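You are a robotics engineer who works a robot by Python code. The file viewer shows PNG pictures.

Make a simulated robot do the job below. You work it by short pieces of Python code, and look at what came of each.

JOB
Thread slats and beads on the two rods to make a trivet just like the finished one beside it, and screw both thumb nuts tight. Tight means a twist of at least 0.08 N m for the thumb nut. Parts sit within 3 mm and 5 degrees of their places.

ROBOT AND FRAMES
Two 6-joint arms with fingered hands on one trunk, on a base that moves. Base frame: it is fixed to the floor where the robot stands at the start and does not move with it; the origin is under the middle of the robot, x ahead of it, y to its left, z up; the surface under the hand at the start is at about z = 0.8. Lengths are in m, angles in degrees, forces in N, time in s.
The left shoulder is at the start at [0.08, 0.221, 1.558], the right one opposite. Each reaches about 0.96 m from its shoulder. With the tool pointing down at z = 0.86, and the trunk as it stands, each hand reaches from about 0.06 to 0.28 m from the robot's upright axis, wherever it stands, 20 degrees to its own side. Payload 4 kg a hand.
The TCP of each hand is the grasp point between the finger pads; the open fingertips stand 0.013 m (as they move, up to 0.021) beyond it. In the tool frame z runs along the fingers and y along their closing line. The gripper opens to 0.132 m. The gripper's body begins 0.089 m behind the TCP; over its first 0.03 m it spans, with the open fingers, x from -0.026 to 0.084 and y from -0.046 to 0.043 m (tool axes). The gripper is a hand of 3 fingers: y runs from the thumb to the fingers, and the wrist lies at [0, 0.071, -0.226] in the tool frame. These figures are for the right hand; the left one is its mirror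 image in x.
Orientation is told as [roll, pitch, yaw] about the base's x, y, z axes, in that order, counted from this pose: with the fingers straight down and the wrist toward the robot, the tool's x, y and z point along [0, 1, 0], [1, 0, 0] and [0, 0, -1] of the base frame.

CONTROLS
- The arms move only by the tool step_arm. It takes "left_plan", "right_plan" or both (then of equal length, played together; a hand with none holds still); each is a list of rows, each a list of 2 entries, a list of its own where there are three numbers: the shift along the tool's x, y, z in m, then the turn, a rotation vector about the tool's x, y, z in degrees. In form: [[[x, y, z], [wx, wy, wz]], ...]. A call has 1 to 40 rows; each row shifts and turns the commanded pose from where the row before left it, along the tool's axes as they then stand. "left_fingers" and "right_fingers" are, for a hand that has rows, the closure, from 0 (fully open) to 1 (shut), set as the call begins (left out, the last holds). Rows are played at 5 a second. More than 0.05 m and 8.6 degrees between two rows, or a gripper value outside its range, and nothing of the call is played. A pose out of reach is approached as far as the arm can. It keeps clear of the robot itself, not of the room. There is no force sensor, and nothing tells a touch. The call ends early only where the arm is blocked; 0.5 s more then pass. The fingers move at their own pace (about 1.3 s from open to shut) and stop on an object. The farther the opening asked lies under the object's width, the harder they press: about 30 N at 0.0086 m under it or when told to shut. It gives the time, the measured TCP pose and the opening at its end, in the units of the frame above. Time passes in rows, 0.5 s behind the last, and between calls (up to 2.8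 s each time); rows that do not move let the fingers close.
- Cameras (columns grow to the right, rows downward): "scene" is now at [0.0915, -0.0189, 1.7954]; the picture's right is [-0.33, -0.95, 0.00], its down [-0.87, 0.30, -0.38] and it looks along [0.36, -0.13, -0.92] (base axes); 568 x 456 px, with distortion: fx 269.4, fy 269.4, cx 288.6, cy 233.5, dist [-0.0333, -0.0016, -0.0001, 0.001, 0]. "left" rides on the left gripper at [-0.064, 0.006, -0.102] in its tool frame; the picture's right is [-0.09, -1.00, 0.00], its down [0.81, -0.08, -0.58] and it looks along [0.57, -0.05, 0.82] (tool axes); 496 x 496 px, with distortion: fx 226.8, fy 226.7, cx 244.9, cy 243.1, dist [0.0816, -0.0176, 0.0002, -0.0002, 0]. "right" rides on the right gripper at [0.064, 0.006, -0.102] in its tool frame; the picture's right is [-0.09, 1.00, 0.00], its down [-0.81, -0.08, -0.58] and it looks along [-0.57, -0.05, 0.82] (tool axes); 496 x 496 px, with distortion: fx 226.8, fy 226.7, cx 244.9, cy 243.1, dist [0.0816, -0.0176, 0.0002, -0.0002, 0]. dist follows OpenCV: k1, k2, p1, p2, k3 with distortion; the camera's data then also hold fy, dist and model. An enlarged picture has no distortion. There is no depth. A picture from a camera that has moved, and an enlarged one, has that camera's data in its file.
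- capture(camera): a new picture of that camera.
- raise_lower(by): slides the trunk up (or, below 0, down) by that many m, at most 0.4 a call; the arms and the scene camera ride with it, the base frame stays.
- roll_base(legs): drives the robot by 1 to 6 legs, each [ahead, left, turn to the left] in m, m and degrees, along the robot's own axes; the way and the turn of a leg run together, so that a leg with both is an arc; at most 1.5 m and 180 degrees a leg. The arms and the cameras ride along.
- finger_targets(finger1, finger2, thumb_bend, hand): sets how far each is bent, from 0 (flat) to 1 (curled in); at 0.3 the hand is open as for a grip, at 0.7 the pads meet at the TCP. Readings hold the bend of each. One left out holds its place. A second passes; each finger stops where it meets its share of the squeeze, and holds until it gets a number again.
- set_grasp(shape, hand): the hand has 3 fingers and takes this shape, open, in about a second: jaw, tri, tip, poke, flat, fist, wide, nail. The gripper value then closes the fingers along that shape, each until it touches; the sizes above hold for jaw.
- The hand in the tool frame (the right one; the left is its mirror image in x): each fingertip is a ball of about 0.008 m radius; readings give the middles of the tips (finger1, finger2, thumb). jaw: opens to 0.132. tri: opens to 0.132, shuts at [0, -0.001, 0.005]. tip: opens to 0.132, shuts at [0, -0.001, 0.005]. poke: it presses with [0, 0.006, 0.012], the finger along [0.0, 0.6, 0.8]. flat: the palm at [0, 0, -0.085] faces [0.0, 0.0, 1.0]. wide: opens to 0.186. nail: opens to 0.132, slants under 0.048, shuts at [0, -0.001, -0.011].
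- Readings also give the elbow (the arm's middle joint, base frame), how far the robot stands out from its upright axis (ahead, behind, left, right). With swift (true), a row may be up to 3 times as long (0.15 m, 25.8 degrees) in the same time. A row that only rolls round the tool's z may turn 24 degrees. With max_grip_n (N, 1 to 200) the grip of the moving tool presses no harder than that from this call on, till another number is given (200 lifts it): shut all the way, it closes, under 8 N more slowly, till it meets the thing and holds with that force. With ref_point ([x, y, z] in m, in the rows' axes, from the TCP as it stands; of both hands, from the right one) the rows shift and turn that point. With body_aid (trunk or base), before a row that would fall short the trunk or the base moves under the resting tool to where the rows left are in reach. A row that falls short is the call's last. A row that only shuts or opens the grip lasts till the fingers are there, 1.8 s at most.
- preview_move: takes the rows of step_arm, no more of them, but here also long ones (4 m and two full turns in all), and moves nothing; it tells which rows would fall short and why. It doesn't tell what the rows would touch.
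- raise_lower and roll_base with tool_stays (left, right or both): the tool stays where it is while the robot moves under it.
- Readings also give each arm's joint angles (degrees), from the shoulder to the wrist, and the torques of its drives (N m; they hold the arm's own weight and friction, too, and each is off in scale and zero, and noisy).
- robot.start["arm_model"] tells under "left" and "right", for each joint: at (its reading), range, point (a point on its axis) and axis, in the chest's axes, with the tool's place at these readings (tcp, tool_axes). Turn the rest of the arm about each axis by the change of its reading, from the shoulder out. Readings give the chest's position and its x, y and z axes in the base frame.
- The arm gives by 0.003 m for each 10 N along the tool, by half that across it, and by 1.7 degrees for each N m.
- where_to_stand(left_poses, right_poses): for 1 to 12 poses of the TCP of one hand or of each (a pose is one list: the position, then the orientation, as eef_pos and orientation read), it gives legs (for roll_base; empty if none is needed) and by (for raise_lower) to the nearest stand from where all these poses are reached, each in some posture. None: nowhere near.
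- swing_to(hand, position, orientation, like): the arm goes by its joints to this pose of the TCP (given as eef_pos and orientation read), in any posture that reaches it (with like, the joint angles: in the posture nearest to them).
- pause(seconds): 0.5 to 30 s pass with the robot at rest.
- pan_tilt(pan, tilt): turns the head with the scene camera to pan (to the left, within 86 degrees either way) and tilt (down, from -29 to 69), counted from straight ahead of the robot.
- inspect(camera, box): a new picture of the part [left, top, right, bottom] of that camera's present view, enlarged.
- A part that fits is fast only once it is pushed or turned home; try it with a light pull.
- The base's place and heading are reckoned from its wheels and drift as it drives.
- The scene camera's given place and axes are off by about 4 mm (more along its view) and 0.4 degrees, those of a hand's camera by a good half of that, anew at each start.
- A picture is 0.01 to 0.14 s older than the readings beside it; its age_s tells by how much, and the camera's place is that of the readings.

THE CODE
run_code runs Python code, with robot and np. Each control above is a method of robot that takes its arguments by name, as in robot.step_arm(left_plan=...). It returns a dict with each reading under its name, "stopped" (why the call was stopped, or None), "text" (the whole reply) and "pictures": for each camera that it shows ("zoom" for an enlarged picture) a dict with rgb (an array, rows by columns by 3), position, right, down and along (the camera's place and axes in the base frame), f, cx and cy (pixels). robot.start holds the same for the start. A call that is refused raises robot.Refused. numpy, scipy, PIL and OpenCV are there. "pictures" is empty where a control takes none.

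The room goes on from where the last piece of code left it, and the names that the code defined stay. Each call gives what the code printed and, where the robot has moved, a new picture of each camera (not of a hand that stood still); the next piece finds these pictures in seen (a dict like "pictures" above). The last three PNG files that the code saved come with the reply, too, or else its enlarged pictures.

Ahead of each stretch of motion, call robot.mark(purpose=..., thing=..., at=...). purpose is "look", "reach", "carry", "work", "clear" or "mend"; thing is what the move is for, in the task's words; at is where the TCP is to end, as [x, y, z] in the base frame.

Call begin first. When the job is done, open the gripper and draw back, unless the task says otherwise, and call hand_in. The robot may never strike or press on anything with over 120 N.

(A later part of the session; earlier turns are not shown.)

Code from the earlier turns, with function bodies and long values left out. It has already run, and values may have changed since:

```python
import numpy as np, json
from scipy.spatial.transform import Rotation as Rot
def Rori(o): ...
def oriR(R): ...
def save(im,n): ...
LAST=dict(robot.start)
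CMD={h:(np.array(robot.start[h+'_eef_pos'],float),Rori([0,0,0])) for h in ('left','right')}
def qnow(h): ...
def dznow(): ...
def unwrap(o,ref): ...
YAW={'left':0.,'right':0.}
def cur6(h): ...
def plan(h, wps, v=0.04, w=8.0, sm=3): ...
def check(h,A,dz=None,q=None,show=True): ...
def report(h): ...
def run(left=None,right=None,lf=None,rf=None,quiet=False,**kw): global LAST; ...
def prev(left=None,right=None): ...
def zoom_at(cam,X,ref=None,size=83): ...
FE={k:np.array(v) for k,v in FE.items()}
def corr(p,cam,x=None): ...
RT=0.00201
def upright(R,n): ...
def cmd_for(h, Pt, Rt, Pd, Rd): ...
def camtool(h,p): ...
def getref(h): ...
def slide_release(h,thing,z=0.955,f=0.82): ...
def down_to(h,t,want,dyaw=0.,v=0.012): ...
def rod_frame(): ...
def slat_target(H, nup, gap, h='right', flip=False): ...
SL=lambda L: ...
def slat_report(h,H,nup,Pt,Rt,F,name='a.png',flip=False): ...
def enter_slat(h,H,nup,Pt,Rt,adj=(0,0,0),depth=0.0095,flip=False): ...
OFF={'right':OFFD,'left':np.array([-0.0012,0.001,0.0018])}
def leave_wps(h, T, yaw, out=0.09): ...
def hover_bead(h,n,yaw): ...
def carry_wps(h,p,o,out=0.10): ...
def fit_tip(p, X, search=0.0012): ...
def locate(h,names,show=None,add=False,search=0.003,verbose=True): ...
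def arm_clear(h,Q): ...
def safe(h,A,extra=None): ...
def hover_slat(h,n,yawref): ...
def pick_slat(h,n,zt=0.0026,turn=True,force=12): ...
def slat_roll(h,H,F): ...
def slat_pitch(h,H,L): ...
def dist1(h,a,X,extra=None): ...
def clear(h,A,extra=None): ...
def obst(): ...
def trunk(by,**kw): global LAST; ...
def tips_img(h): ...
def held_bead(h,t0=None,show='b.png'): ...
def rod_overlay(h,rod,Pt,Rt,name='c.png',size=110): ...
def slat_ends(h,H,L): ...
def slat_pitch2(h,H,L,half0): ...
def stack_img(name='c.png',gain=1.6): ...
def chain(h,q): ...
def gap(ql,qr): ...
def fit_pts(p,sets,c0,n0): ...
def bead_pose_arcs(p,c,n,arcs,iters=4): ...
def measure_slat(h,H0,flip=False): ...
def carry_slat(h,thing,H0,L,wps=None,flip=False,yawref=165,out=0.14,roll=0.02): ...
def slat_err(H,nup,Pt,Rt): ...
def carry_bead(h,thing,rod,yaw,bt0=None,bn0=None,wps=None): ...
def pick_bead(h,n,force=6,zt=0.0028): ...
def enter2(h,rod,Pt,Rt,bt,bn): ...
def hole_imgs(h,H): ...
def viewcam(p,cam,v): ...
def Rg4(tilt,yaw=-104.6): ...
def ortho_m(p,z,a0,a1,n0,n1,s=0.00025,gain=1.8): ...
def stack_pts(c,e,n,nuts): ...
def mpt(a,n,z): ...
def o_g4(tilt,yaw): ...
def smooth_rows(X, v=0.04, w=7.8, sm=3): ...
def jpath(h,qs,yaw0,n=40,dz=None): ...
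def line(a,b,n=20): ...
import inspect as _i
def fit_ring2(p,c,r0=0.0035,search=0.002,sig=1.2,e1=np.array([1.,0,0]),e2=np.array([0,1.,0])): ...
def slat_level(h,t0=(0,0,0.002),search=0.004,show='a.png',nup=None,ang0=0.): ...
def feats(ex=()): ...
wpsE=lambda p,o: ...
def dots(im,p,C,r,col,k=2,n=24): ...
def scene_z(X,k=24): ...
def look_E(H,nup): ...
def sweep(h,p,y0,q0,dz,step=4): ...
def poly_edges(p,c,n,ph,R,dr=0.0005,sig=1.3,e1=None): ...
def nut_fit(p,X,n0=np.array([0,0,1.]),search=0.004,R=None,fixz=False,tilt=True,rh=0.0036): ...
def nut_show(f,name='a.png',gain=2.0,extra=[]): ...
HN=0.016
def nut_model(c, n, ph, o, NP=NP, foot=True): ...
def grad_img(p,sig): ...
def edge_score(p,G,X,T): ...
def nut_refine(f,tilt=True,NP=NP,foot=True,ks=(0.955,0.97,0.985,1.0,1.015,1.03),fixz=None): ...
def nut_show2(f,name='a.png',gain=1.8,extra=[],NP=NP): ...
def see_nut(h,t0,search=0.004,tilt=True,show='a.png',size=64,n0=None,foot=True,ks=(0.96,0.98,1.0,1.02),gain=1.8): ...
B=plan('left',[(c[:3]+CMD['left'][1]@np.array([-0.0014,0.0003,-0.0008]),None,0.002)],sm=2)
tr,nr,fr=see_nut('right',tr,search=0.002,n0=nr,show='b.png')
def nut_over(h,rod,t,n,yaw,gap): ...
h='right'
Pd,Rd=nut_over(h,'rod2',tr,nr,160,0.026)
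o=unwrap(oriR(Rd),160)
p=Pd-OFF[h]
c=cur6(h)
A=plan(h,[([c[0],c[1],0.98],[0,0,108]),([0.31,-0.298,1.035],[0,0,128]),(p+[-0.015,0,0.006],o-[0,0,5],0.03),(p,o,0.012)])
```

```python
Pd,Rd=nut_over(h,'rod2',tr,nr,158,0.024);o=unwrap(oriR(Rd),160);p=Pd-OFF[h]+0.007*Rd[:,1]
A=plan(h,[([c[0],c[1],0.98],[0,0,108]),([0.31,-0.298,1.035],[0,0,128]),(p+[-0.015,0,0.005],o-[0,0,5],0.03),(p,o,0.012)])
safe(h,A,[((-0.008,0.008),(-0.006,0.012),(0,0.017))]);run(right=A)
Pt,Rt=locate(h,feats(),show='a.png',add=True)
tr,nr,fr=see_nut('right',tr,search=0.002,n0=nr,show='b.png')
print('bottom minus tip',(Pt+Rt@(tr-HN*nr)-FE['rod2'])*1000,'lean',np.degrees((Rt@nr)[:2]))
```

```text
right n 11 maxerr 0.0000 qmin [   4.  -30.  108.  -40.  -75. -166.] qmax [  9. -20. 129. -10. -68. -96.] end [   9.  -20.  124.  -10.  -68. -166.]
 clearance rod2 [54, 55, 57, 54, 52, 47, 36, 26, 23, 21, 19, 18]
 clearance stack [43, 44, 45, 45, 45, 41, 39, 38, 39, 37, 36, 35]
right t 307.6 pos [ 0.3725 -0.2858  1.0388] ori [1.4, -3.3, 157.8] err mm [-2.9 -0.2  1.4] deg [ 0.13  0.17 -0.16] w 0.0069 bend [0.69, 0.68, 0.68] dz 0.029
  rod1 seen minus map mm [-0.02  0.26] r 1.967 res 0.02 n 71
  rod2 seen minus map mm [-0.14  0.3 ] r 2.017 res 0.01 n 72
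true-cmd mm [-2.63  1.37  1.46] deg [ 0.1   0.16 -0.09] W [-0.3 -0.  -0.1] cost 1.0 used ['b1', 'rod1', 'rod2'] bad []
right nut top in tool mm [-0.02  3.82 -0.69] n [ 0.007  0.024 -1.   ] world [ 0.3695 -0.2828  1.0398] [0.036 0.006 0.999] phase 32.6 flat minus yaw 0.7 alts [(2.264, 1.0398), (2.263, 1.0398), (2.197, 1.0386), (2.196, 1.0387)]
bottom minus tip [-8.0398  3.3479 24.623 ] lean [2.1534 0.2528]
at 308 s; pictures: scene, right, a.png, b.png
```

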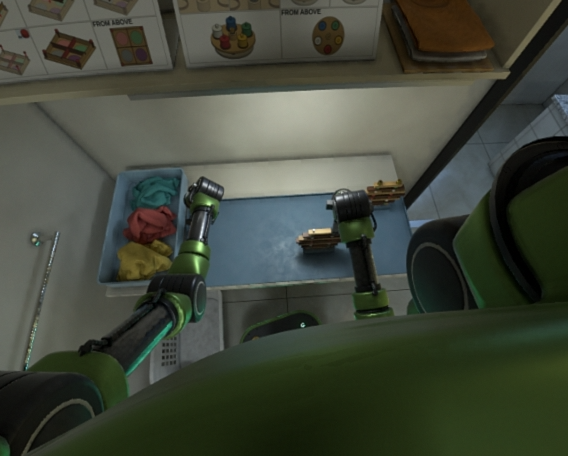

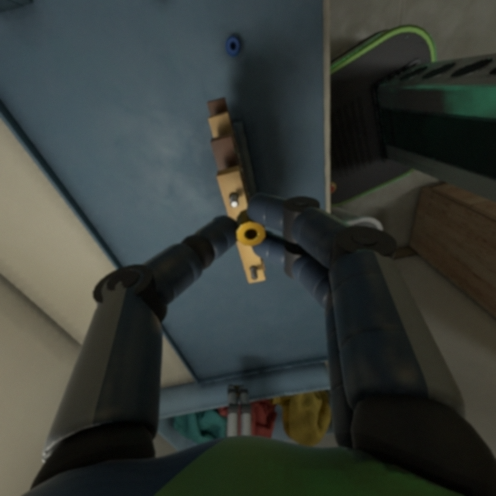

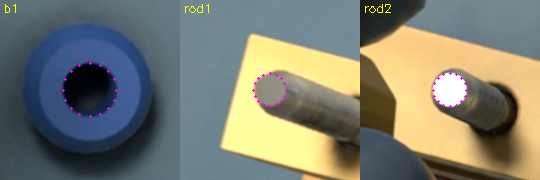

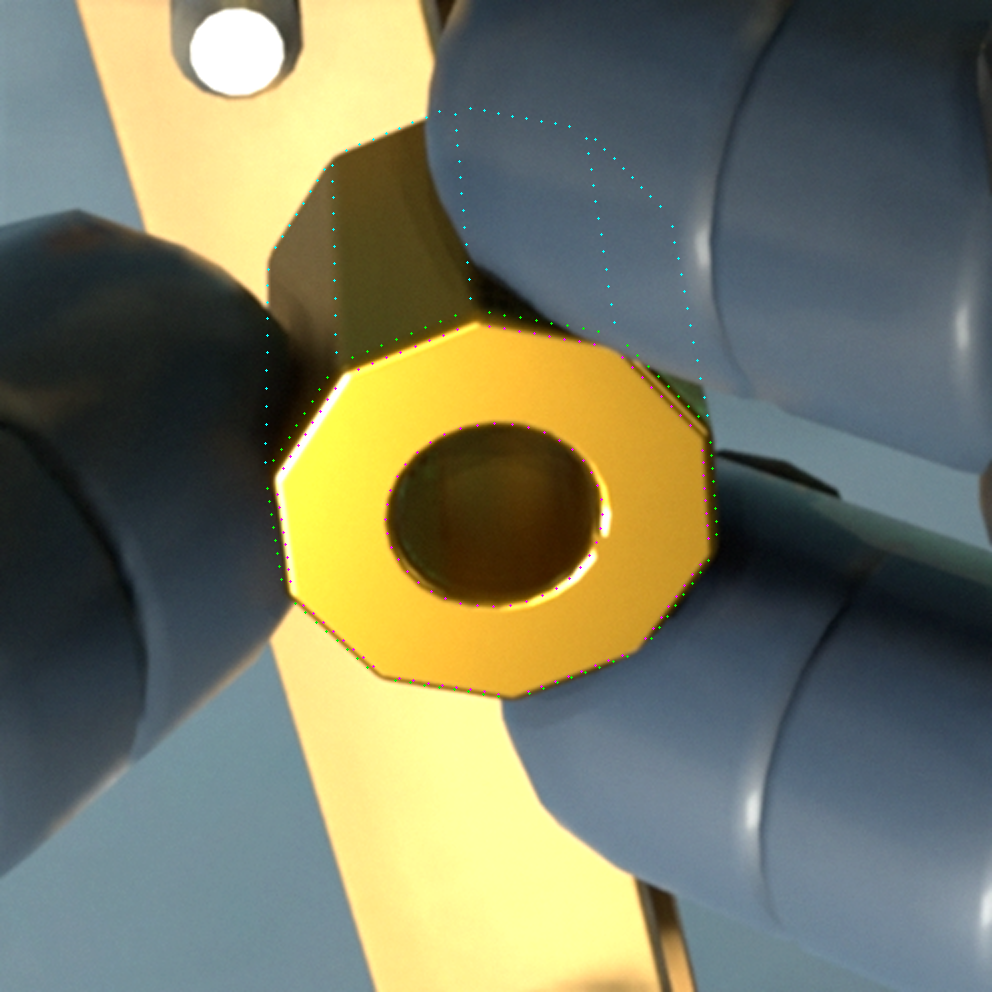

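```python
Rd=upright(Rt,nr);Pd=FE['rod2']+[0,0,0.0025]-Rd@(tr-HN*nr);p,o=cmd_for(h,Pt,Rt,Pd,Rd);print(p,o)
A=plan(h,[(p+[0,0,0.009],o,0.01),(p,o,0.005)],sm=2);check(h,A);run(right=A)
Pt,Rt=locate(h,feats(['rod2']),show='a.png',add=True)
tr,nr,fr=see_nut('right',tr,search=0.002,n0=nr,show=None)
def nut_rep(h,rod,Pt,Rt,t,n,f,name='b.png',gain=1.5):
    print('bottom minus tip',((Pt+Rt@(t-HN*n)-FE[rod])*1000).round(2),'lean',np.degrees((Rt@n)[:2]).round(2),'top z %.4f'%(Pt+Rt@t)[2])
    Q=f['Rt']@Rt.T;W=lambda X:f['P']+Q@(X-Pt);ex=[]
    for a in np.linspace(0,6.283,30):
        U=np.array([np.cos(a),np.sin(a),0]);ex+=[(W(np.r_[FE[rod][:2],0.9855]+0.0037*U),(255,0,0)),(W(FE[rod]+RT*U),(255,255,255))]
    nut_show2(f,name,gain,extra=ex)
nut_rep(h,'rod2',Pt,Rt,tr,nr,fr)
```

```text
[ 0.3828 -0.289   1.0154] [  0.4144  -1.1934 157.9997]
right n 5 maxerr 0.0000 qmin [   9.  -21.  120.  -10.  -67. -167.] qmax [  10.  -21.  124.   -9.  -62. -166.] end [  10.  -21.  120.   -9.  -62. -166.]
right t 309.0 pos [ 0.3805 -0.2887  1.0186] ori [0.4, -1.3, 157.7] err mm [-2.3  0.3  3.2] deg [ 0.05  0.09 -0.3 ] w 0.007 bend [0.69, 0.68, 0.68] dz 0.029
  rod1 seen minus map mm [-0.33 -0.82] r 1.946 res 0.04 n 71
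true-cmd mm [-1.53  1.69  2.53] deg [ 0.03  0.17 -0.16] W [ 1.  -0.5  0.7] cost 1.5 used ['b1', 'rod1'] bad []
right nut top in tool mm [-0.11  3.84 -0.6 ] n [ 0.004  0.028 -1.   ] world [ 0.3768 -0.2853  1.0179] [-0.001  0.004  1.   ] phase 31.1 flat minus yaw -0.7 alts [(2.226, 1.0179), (2.223, 1.018), (2.173, 1.0167), (2.169, 1.0168)]
bottom minus tip [1.14 0.33 3.48] lean [-0.13  0.27] top z 1.0186
at 309 s; pictures: scene, right, a.png, b.png
```

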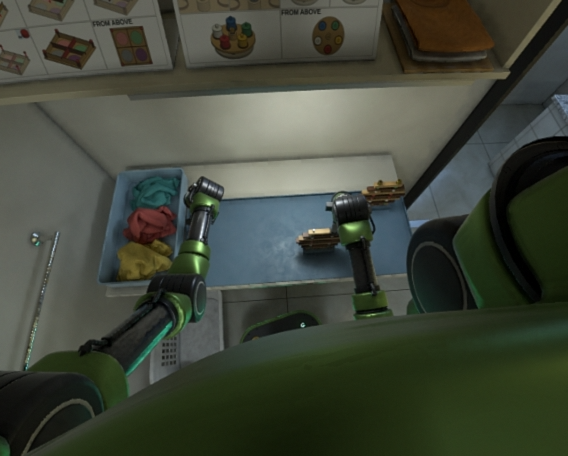

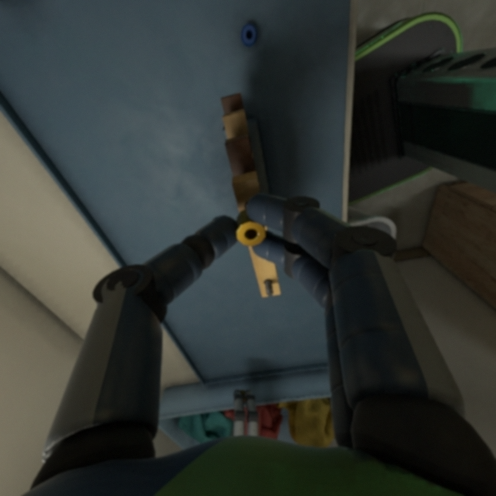

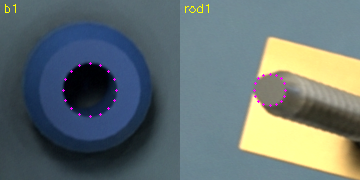

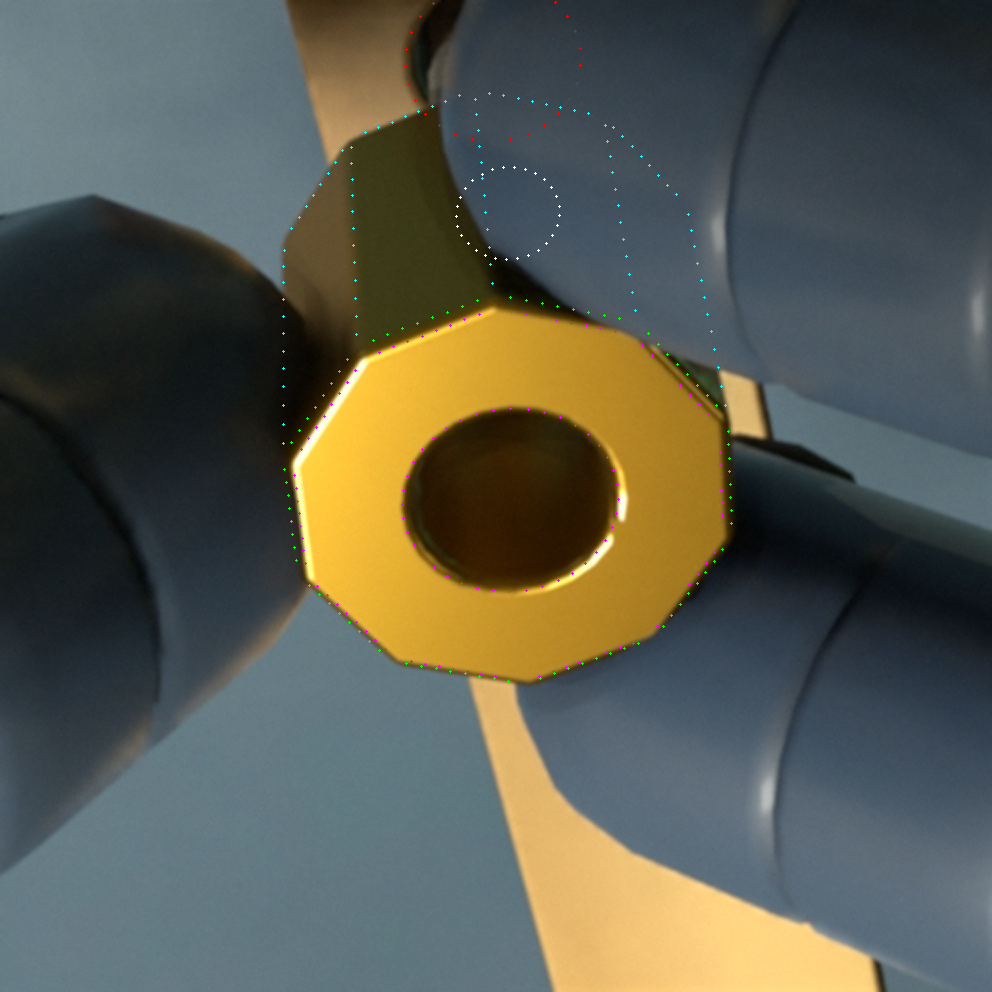

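```python
c=cur6(h);tq0=LAST['right_joint torques']
A=plan(h,[(c[:3]+[-0.0009,-0.0003,-0.002],None,0.002),(c[:3]+[-0.0009,-0.0003,-0.007],None,0.002)],sm=2);run(right=A)
print(tq0,LAST['right_joint torques'],LAST['right_fingertips'])
Pt,Rt=locate(h,feats(['rod2']))
tr,nr,fr=see_nut('right',tr,search=0.002,n0=nr,show=None);nut_rep(h,'rod2',Pt,Rt,tr,nr,fr)
```

```text
right t 310.4 pos [ 0.3798 -0.2882  1.0117] ori [0.4, -1.3, 157.7] err mm [-2.1  1.1  3.3] deg [ 0.05  0.09 -0.3 ] w 0.007 bend [0.69, 0.68, 0.68] dz 0.029
[-0.06, 2.67, 0.38, 7.97, -0.04, 0.31, 0.05] [-0.09, 3.39, 0.14, 7.78, -0.07, 0.38, 0.0] [[0.0122, 0.0104, 0.0045], [-0.0116, 0.0119, 0.0052], [-0.0001, -0.0108, 0.004]]
  rod1 seen minus map mm [-0.2  -1.01] r 1.960 res 0.02 n 72
true-cmd mm [-1.35  2.1   2.31] deg [ 0.02  0.12 -0.2 ] W [-1.5 -0.3  0.9] cost 2.5 used ['b1', 'rod1'] bad []
right nut top in tool mm [-0.01  3.85 -0.76] n [ 0.001  0.029 -1.   ] world [ 0.3786 -0.2855  1.0106] [-0.004  0.008  1.   ] phase 31.1 flat minus yaw -0.7 alts [(2.186, 1.0106), (2.186, 1.0107), (2.134, 1.0093), (2.127, 1.0096)]
bottom minus tip [ 0.4   0.29 -3.58] lean [-0.18  0.5 ] top z 1.0115
at 310 s; pictures: scene, right, b.png
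```

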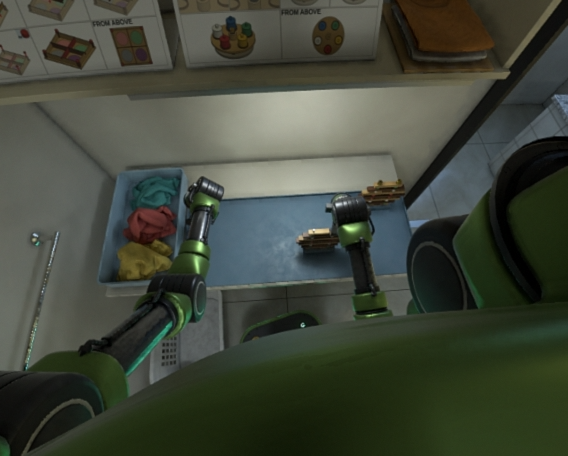

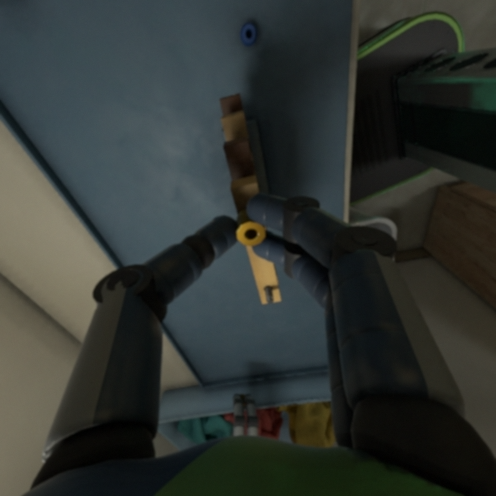

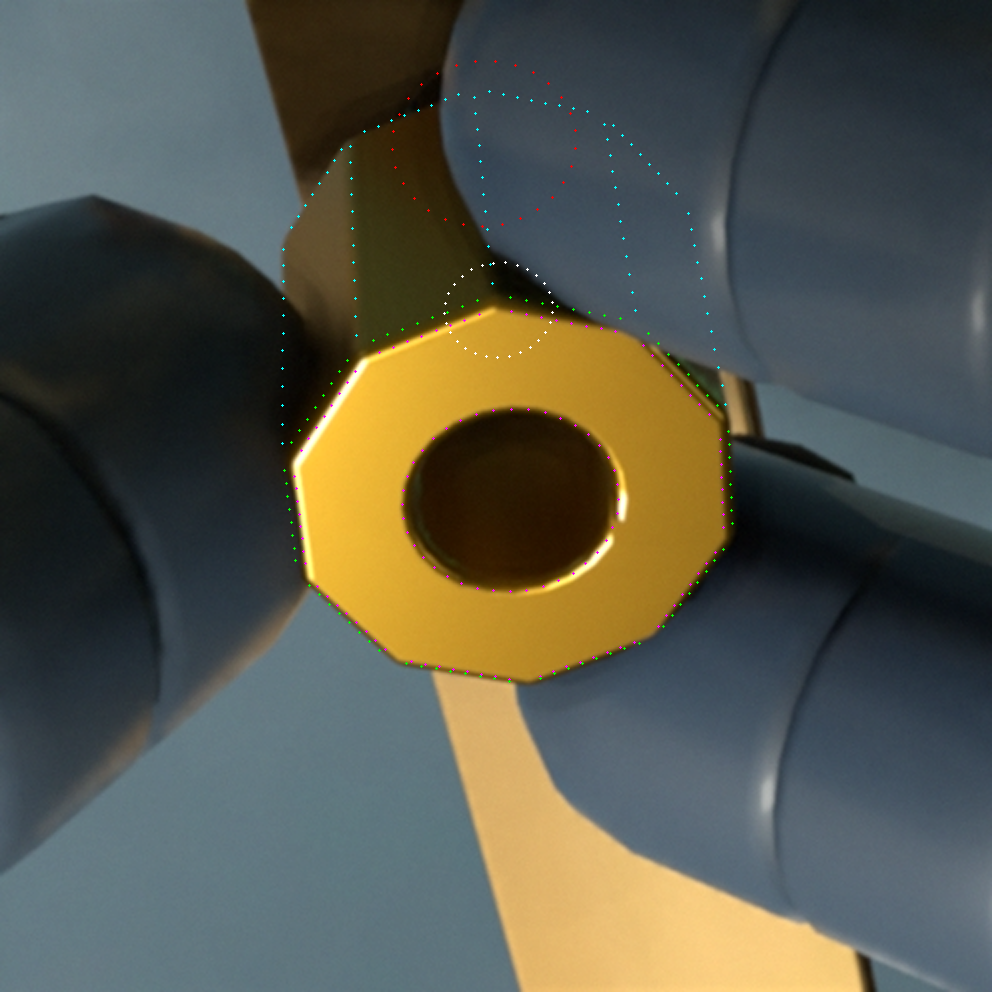

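```python
def state(h,rod,t,n,show='b.png'):
    print(LAST[h+'_joint torques'],LAST[h+'_fingertips'])
    Pt,Rt=locate(h,feats([rod]))
    t,n,f=see_nut(h,t,search=0.0025,n0=n,show=None,ks=(0.975,1.0,1.02));nut_rep(h,rod,Pt,Rt,t,n,f,show)
    return Pt,Rt,t,n,f
c=cur6(h)
A=plan(h,[(c[:3]+[0,0,-0.005],None,0.002)],sm=1);run(right=A)
Pt,Rt,tr,nr,fr=state(h,'rod2',tr,nr)
```

```text
right t 311.4 pos [ 0.3801 -0.2884  1.0059] ori [0.4, -1.3, 157.7] err mm [-1.8  0.9  2.5] deg [ 0.05  0.09 -0.3 ] w 0.0069 bend [0.69, 0.68, 0.68] dz 0.029
[-0.57, 2.63, 0.14, 7.02, -0.15, 0.02, -0.07] [[0.0122, 0.0104, 0.0045], [-0.0116, 0.0119, 0.0052], [-0.0001, -0.0108, 0.004]]
  rod1 seen minus map mm [-0.27  0.41] r 1.984 res 0.03 n 72
true-cmd mm [-2.11  1.47  3.5 ] deg [ 0.1   0.14 -0.28] W [ 0.1 -0.7 -0.2] cost 0.7 used ['b1', 'rod1'] bad []
right nut top in tool mm [ 0.    3.76 -1.65] n [ 0.005  0.016 -1.   ] world [ 0.3763 -0.2858  1.0088] [ 0.007 -0.002  1.   ] phase 31.7 flat minus yaw -0.1 alts [(2.316, 1.0088), (2.249, 1.0076), (2.248, 1.0076)]
bottom minus tip [-0.43 -0.22 -6.5 ] lean [ 0.46 -0.08] top z 1.0086
at 312 s; pictures: scene, right, b.png
```

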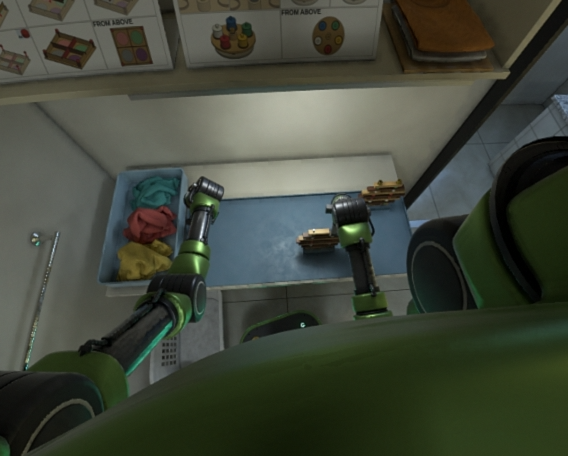

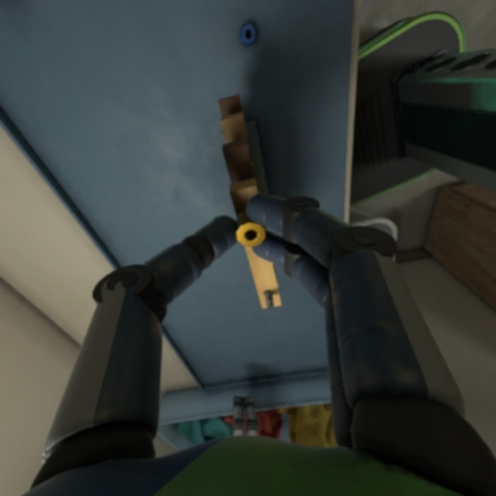

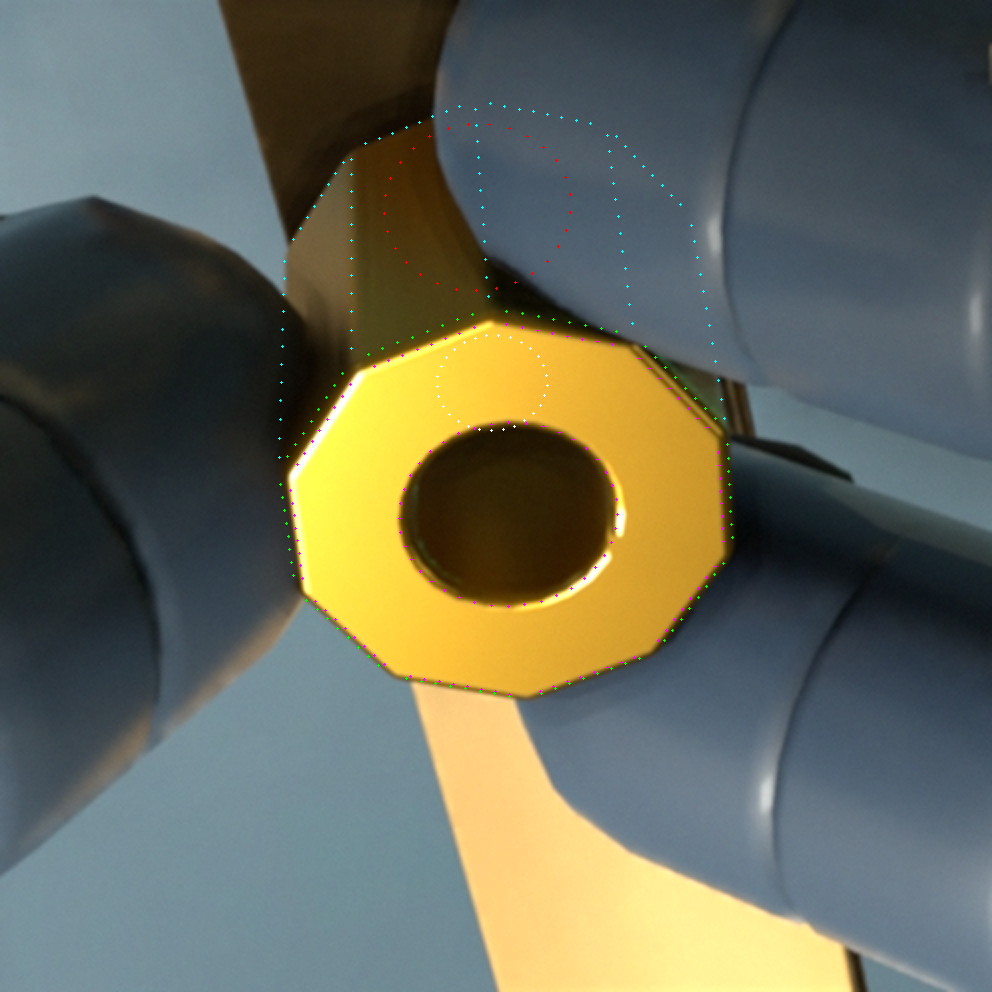

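```python
def turn_rows(h,t,dth,dz=0.,w=8.0,sm=2,shift=(0,0,0)):
    P0,R0=CMD[h];a=P0+R0@np.array(t);n=max(1,int(np.ceil(abs(dth)/w)));K=10
    s=np.clip(np.arange(-K*(sm-1),K*(n+sm-1)+1)/K/n,0,1);L=K*(sm-1)+1;S=[s[K*k:K*k+L].mean() for k in range(1,n+sm)];out=[]
    for u in S:
        Q=Rot.from_euler('z',u*dth,degrees=True).as_matrix()
        out.append(np.r_[a+Q@(P0-a)+u*(np.array(shift)+[0,0,dz]),unwrap(oriR(Q@R0),YAW[h]+u*dth)])
    return np.array(out)
robot.mark(purpose='work',thing='thumb nut on the right rod',at=[0.3767,-0.2862,1.002])
A=turn_rows(h,tr,-86,-0.0005);safe(h,A);prev(right=A)
```

```text
right n 12 maxerr 0.0000 qmin [   1.  -21.  109.  -39. -108. -161.] qmax [  9. -10. 118. -13. -61. -83.] end [   1.  -10.  109.  -39. -108.  -83.]
 clearance rod1 [45, 44, 41, 37, 32, 26, 20, 16, 15, 16, 17, 17, 17]
 clearance rod2 [-3, -3, -3, -3, -3, -3, -3, -3, -3, -3, -3, -3, -3]
 clearance stack [4, 4, 4, 4, 4, 3, 3, 3, 3, 3, 3, 3, 3]
every row is in reach
right fingertips at the last pose, as now bent (base frame): [[0.366, -0.277, 1.0], [0.39, -0.284, 1.0], [0.371, -0.301, 1.001]]
at 312 s; pictures: scene
```

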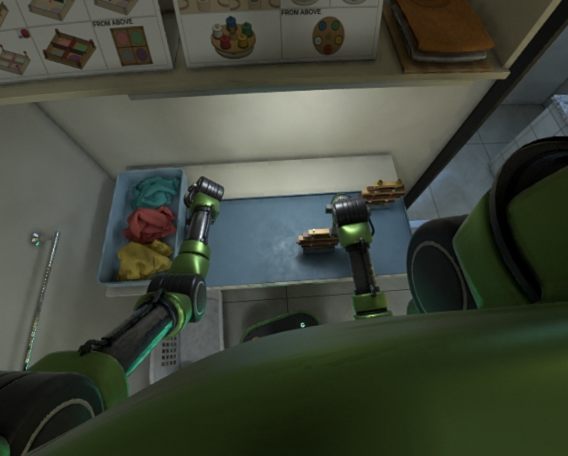

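```python
run(right=A)
Pt,Rt,tr,nr,fr=state(h,'rod2',tr,nr)
```

```text
right t 314.5 pos [ 0.3743 -0.291   1.0052] ori [0.7, -1.2, 71.8] err mm [-3.   0.5  2.3] deg [ 0.1   0.27 -0.19] w 0.0064 bend [0.69, 0.68, 0.69] dz 0.029
[-0.27, 5.84, -0.75, 6.73, -0.32, -0.38, -0.09] [[0.012, 0.0099, 0.0049], [-0.0119, 0.0107, 0.0042], [-0.0001, -0.0108, 0.004]]
  rod1 seen minus map mm [-0.05 -0.75] r 2.016 res 0.01 n 72
true-cmd mm [-2.51  1.38  3.52] deg [ 0.05  0.33 -0.17] W [-0.1  0.4  1. ] cost 1.5 used ['b1', 'b2', 'rod1'] bad []
right nut top in tool mm [-0.25  3.96 -1.85] n [ 0.009  0.022 -1.   ] world [ 0.3764 -0.2869  1.0073] [ 0.005 -0.002  1.   ] phase 23.9 flat minus yaw 6.1 alts [(2.511, 1.0073), (2.502, 1.0073), (2.496, 1.0072)]
bottom minus tip [-0.46 -0.24 -6.79] lean [0.27 0.01] top z 1.0083
at 315 s; pictures: scene, right, b.png
```

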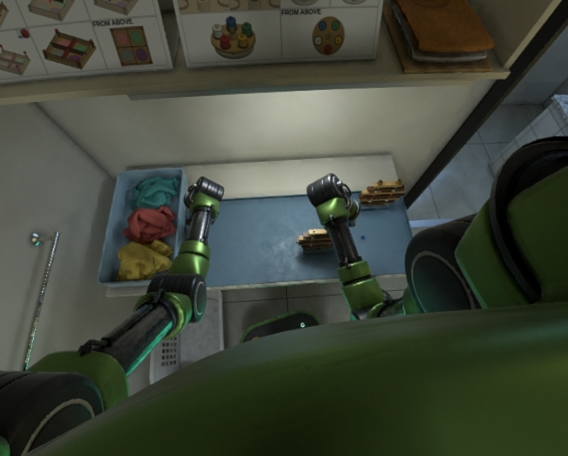

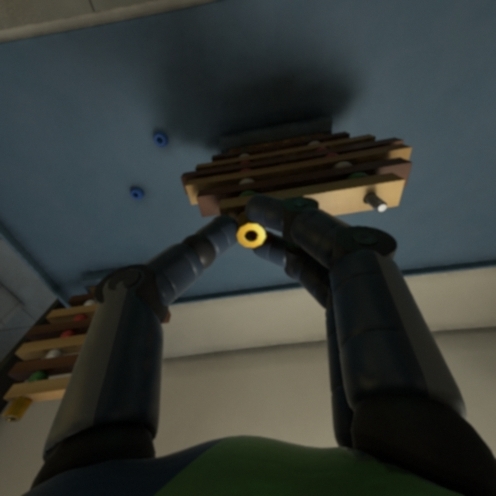

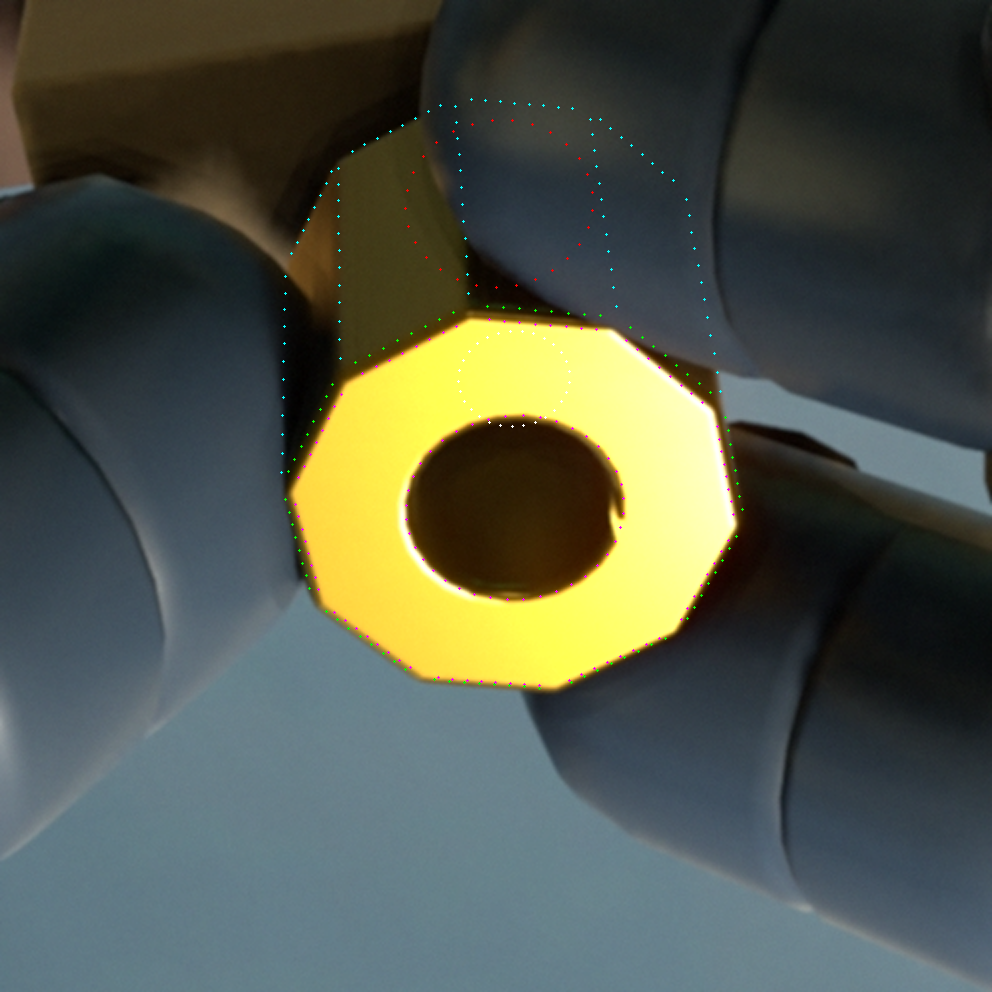

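```python
def roll_call(h,ref,angs,f=None,fix=None,force=None,hold=1):
    # angs: rolls about the tool's z (+ = clockwise from above) about the point ref; fix: {row:(world shift, world rotvec deg)}
    global LAST
    P,R=CMD[h];ref=np.array(ref,float);a=P+R@ref;rows=[[[0.,0.,0.],[0.,0.,0.]]]*hold;yw=YAW[h]
    for i,th in enumerate(angs):
        s,w=(fix or {}).get(i,(np.zeros(3),np.zeros(3)))
        R2=Rot.from_rotvec(w,degrees=True).as_matrix()@R@Rot.from_rotvec([0,0,th],degrees=True).as_matrix()
        rv=Rot.from_matrix(R.T@R2).as_rotvec(degrees=True) if np.any(w) else np.array([0,0,float(th)])
        rows.append([[float(x) for x in R.T@np.array(s)],[float(x) for x in rv]]);a=a+s;R=R2;yw-=th
    kw={h+'_plan':rows,'ref_point':[float(x) for x in ref]}
    if f is not None:kw[h+'_fingers']=float(f)
    if force:kw['max_grip_n']=force
    t0=LAST['time'] if 'time' in LAST else None
    r=robot.step_arm(**kw);LAST=r
    if r['stopped']:print('STOPPED',r['text']);raise RuntimeError('stopped')
    CMD[h]=(a-R@ref,R);YAW[h]=unwrap(oriR(R),yw)[2];report(h)
    return r
def ramp(total,peak,edge=6.):
    s=np.sign(total);T=abs(total)-2*edge;n=max(1,int(np.ceil(T/peak)));return [s*edge]+[s*T/n]*n+[s*edge]
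# first return: also stand the hand upright and put the nut at (0,3.0,-0.3) in the tool frame
want=np.array([0,0.003,-0.0003]);P0,R0=CMD[h];up=Rot.from_matrix(upright(R0,np.array([0,0,-1.]))@R0.T).as_rotvec(degrees=True)
sh=R0@(tr-want)
print(up,sh*1000,ramp(-(160-YAW[h]),19))
r=roll_call(h,want,ramp(-(160-YAW[h]),19),f=0.84,fix={0:(sh,up)})
print(cur6(h),qnow(h))
Pt,Rt,tr,nr,fr=state(h,'rod2',want,np.array([0,0,-1.]))
```

```text
[-1.263  -0.0253  0.    ] [0.5341 0.8001 1.5666] [np.float64(-6.0), np.float64(-15.200069892653897), np.float64(-15.200069892653897), np.float64(-15.200069892653897), np.float64(-15.200069892653897), np.float64(-15.200069892653897), np.float64(-6.0)]
right t 317.8 pos [ 0.3794 -0.2869  1.0061] ori [0.1, -0.1, 159.8] err mm [-2.2  2.   1.6] deg [-0.75  1.25 71.8 ] w 0.0209 bend [0.64, 0.64, 0.64] dz 0.029
[ 0.3816 -0.2889  1.0045 -1.263  -0.0253 88.0006] [  10.1  -22.6  120.1   -7.8  -58.2 -168.1]
[0.88, 2.55, -0.2, 8.72, 0.06, 0.34, -0.11] [[0.0116, 0.0177, 0.0055], [-0.0118, 0.0186, 0.0054], [0.0004, -0.0204, 0.0038]]
  rod1 seen minus map mm [0.21 0.08] r 1.986 res 0.02 n 72
true-cmd mm [-1.55  1.92  2.64] deg [-0.15  0.09 -0.16] W [-0.4 -0.7 -0. ] cost 0.6 used ['b1', 'rod1'] bad []
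right nut top in tool mm [ 0.69  3.59 -1.51] n [ 0.006 -0.011 -1.   ] world [ 0.3769 -0.2857  1.0087] [ 0.01  -0.008  1.   ] phase 24.0 flat minus yaw -9.8 alts [(2.613, 1.0087), (2.459, 1.007), (2.447, 1.0069)]
bottom minus tip [-0.4  -0.03 -6.45] lean [ 0.55 -0.38] top z 1.0086
at 318 s; pictures: scene, right, b.png
```

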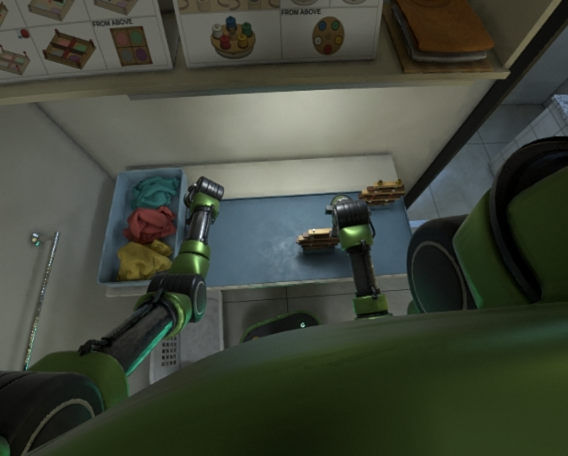

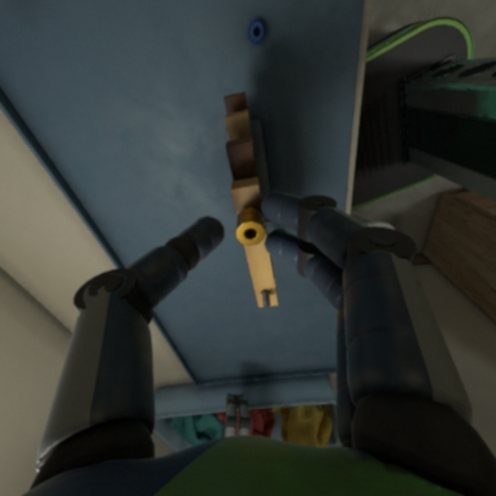

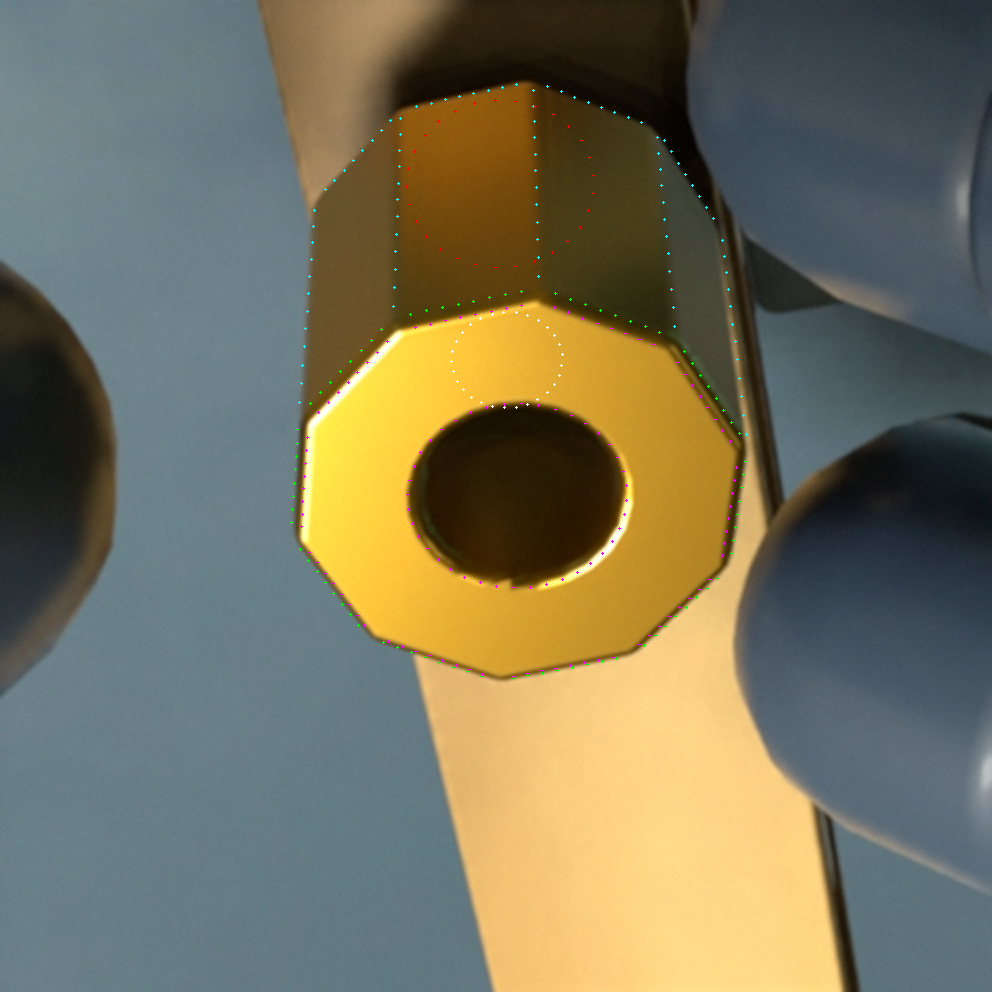

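```python
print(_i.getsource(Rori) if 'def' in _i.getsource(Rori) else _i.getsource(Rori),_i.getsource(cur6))
R0=np.array([[0,1,0],[1,0,0],[0,0,-1.]]);YAW[h]=160.0;print(cur6(h));report(h)
import types
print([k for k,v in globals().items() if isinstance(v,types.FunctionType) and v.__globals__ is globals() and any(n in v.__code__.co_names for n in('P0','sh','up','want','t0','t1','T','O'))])
```

```text
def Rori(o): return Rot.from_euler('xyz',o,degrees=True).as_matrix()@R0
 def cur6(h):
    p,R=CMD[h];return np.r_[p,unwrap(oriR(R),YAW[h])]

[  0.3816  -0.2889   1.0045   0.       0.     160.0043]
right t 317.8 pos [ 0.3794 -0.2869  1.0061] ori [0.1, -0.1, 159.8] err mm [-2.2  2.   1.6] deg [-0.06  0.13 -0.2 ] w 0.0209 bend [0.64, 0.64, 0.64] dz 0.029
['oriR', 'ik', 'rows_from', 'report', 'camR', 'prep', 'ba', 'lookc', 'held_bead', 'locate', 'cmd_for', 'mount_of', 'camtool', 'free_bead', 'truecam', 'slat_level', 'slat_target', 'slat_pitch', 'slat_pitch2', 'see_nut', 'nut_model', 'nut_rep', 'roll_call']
at 318 s; pictures: none, as the robot has not moved
```

```python
UP=np.array([0,0,-1.]);HIST={'rod1':[],'rod2':[]}
def meas(h,rod,t0,show='b.png',ex=()):
    Pt,Rt=locate(h,feats([rod]+list(ex)),verbose=False)
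    ref=getref(h);P,R=camtool(h,ref);X=P+R@np.array(t0)
    f=nut_fit(corr(zoom_at(h,X,ref,size=64),h),X,search=0.003,tilt=False);f=nut_refine(f,ks=(0.96,0.98,1.0,1.02));f['P']=P;f['Rt']=R
    t=R.T@(f['c']-P);n=R.T@f['n'];W=Pt+Rt@t;oc=Pt+Rt@R.T@(ref['position']-P);d=W-oc
    k=((FE[rod]-oc)[:2]@d[:2])/(d[:2]@d[:2]);ph=(np.degrees(f['ph'])+Rot.from_matrix(Rt@R.T).as_rotvec(degrees=True)[2])%36
    print('   nut in tool',(t*1000).round(2),'top z %.4f (ray %.4f)'%(W[2],oc[2]+k*d[2]),'off rod',((W-FE[rod])[:2]*1000).round(2),'lean',np.degrees((Rt@n)[:2]).round(1),'phase %.1f'%ph,'score %.2f'%f['score'])
    HIST[rod].append(dict(z=W[2],zr=oc[2]+k*d[2],ph=ph,t=t,img=f['p']['rgb'],yaw=YAW[h]))
    if show:nut_show2(f,show,1.3)
    return t,W
def cycle(h,rod,t,ang,wantz=-0.0003,force=8,peak=12,adv=0.00025):
    roll_call(h,t,ramp(ang,peak),f=1.0,force=force,fix={0:(np.array([0,0,-adv]),np.zeros(3))})
    want=np.array([0,0.003,wantz]);e=CMD[h][1]@(t-want);e=np.where(np.abs(e)>0.0006,0.7*e,0)
    an=ramp(-ang,19);roll_call(h,want,an,f=0.84,fix={0:(e,np.zeros(3))})
    return meas(h,rod,want)
tr,W=meas(h,'rod2',tr,show=None)
for i in range(3):tr,W=cycle(h,'rod2',tr,92)
save(np.hstack([x['img'] for x in HIST['rod2'][-4:]]),'a.png')
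```

```text
nut in tool [ 0.5   3.56 -1.13] top z 1.0083 (ray 1.0082) off rod [-0.14  0.03] lean [ 0.5 -0.2] phase 24.0 score 2.61
Traceback (most recent call last):
  File "code147", line 18, in <module>
    for i in range(3):tr,W=cycle(h,'rod2',tr,92)
                           ~~~~~^^^^^^^^^^^^^^^^
  File "code147", line 13, in cycle
    roll_call(h,t,ramp(ang,peak),f=1.0,force=force,fix={0:(np.array([0,0,-adv]),np.zeros(3))})
    ~~~~~~~~~^^^^^^^^^^^^^^^^^^^^^^^^^^^^^^^^^^^^^^^^^^^^^^^^^^^^^^^^^^^^^^^^^^^^^^^^^^^^^^^^^
  File "code145", line 16, in roll_call
    CMD[h]=(a-R@ref,R);YAW[h]=unwrap(oriR(R),yw)[2];report(h)
                                                    ~~~~~~^^^
  File "code8", line 48, in report
    p,R=meas(h);cp,cR=CMD[h]
        ~~~~^^^
TypeError: meas() missing 2 required positional arguments: 'rod' and 't0'
at 321 s; pictures: scene, right, 1169_zoom.png, 1170_zoom.png, 1172_zoom.png
```

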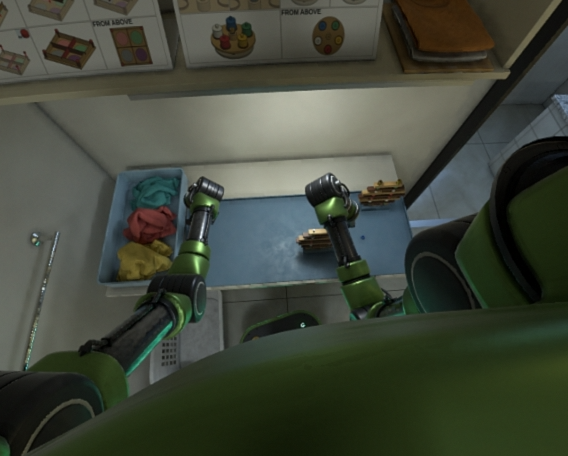

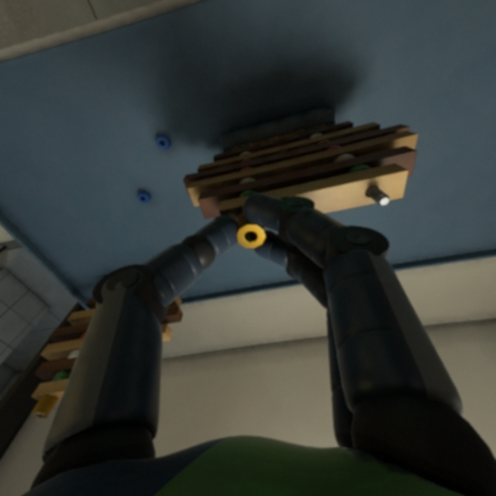

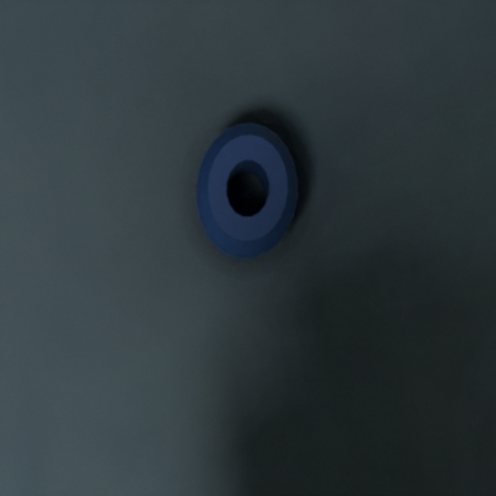

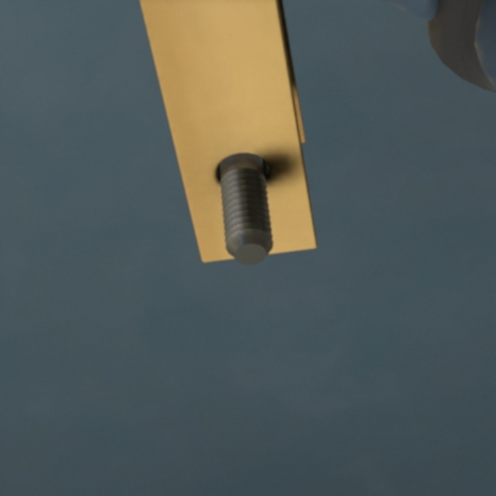

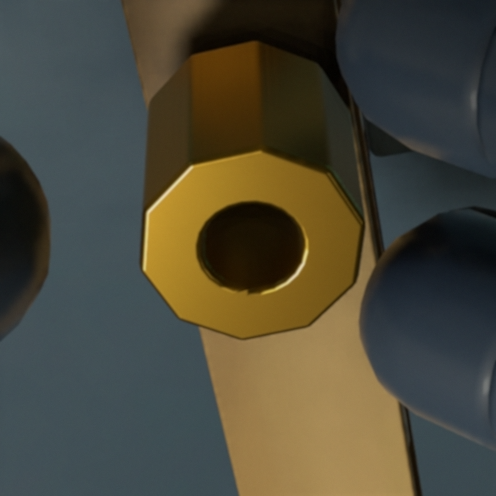

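```python
nut_meas=meas
def meas(h,r=None):
    r=r or LAST
    return np.array(r[h+'_eef_pos'],float),Rori(r[h+'_orientation'])
def back(h,rod,t,ang,wantz=-0.0003,**kw):
    want=np.array([0,0.003,wantz]);e=CMD[h][1]@(t-want);e=np.where(np.abs(e)>0.0006,0.7*e,0)
    roll_call(h,want,ramp(-ang,19),f=0.84,fix={0:(e,np.zeros(3))})
    return nut_meas(h,rod,want,**kw)
def stroke(h,t,ang,force=8,peak=12,adv=0.00025):
    roll_call(h,t,ramp(ang,peak),f=1.0,force=force,fix={0:(np.array([0,0,-adv]),np.zeros(3))})
def cycle(h,rod,t,ang,wantz=-0.0003,force=8,peak=12,adv=0.00025,**kw):
    stroke(h,t,ang,force,peak,adv);return back(h,rod,t,ang,wantz,**kw)
report(h);print(qnow(h))
tr,W=back(h,'rod2',tr,92)
for i in range(2):tr,W=cycle(h,'rod2',tr,92)
save(np.hstack([x['img'] for x in HIST['rod2'][-4:]]),'a.png')
```

```text
right t 320.8 pos [ 0.3735 -0.2899  1.0072] ori [-0.1, -0.2, 68.0] err mm [-3.7  1.7  3. ] deg [ 0.15 -0.17 -0.  ] w 0.0058 bend [0.7, 0.68, 0.68] dz 0.029
[   0.7   -9.7  109.7  -39.7 -111.1  -79.8]
right t 324.0 pos [ 0.3788 -0.2892  1.0064] ori [-0.2, 0.1, 159.9] err mm [-2.4  0.1  1.6] deg [ 0.15 -0.16 -0.1 ] w 0.0218 bend [0.63, 0.64, 0.63] dz 0.029
   nut in tool [-0.94  2.19 -0.88] top z 1.0080 (ray 1.0082) off rod [-0.01  0.21] lean [ 0.5 -0. ] phase 23.7 score 2.64
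right t 327.0 pos [ 0.3751 -0.2894  1.0063] ori [0.1, -0.3, 67.9] err mm [-2.6 -0.   1.7] deg [ 0.32 -0.02 -0.1 ] w 0.0059 bend [0.7, 0.68, 0.67] dz 0.028
right t 330.1 pos [ 0.3797 -0.2875  1.0081] ori [0.1, 0.1, 159.7] err mm [-2.   0.9  3.5] deg [-0.13 -0.06 -0.3 ] w 0.0225 bend [0.64, 0.64, 0.63] dz 0.028
   nut in tool [ 0.11  2.8  -0.2 ] top z 1.0078 (ray 1.0079) off rod [-0.12  0.16] lean [ 0.5 -0.1] phase 21.3 score 2.60
right t 333.5 pos [ 0.3746 -0.2892  1.0069] ori [0.2, -0.2, 67.8] err mm [-3.5  1.   2.6] deg [ 0.26  0.11 -0.2 ] w 0.0083 bend [0.69, 0.69, 0.67] dz 0.028
right t 336.6 pos [ 0.3792 -0.2873  1.007 ] ori [0.1, 0.1, 160.2] err mm [-2.8  1.1  2.7] deg [-0.13 -0.06  0.2 ] w 0.0197 bend [0.63, 0.63, 0.64] dz 0.028
   nut in tool [ 0.59  3.55 -0.89] top z 1.0075 (ray 1.0076) off rod [-0.21  0.12] lean [ 0.4 -0. ] phase 7.2 score 2.57
at 337 s; pictures: scene, right, b.png, a.png
```

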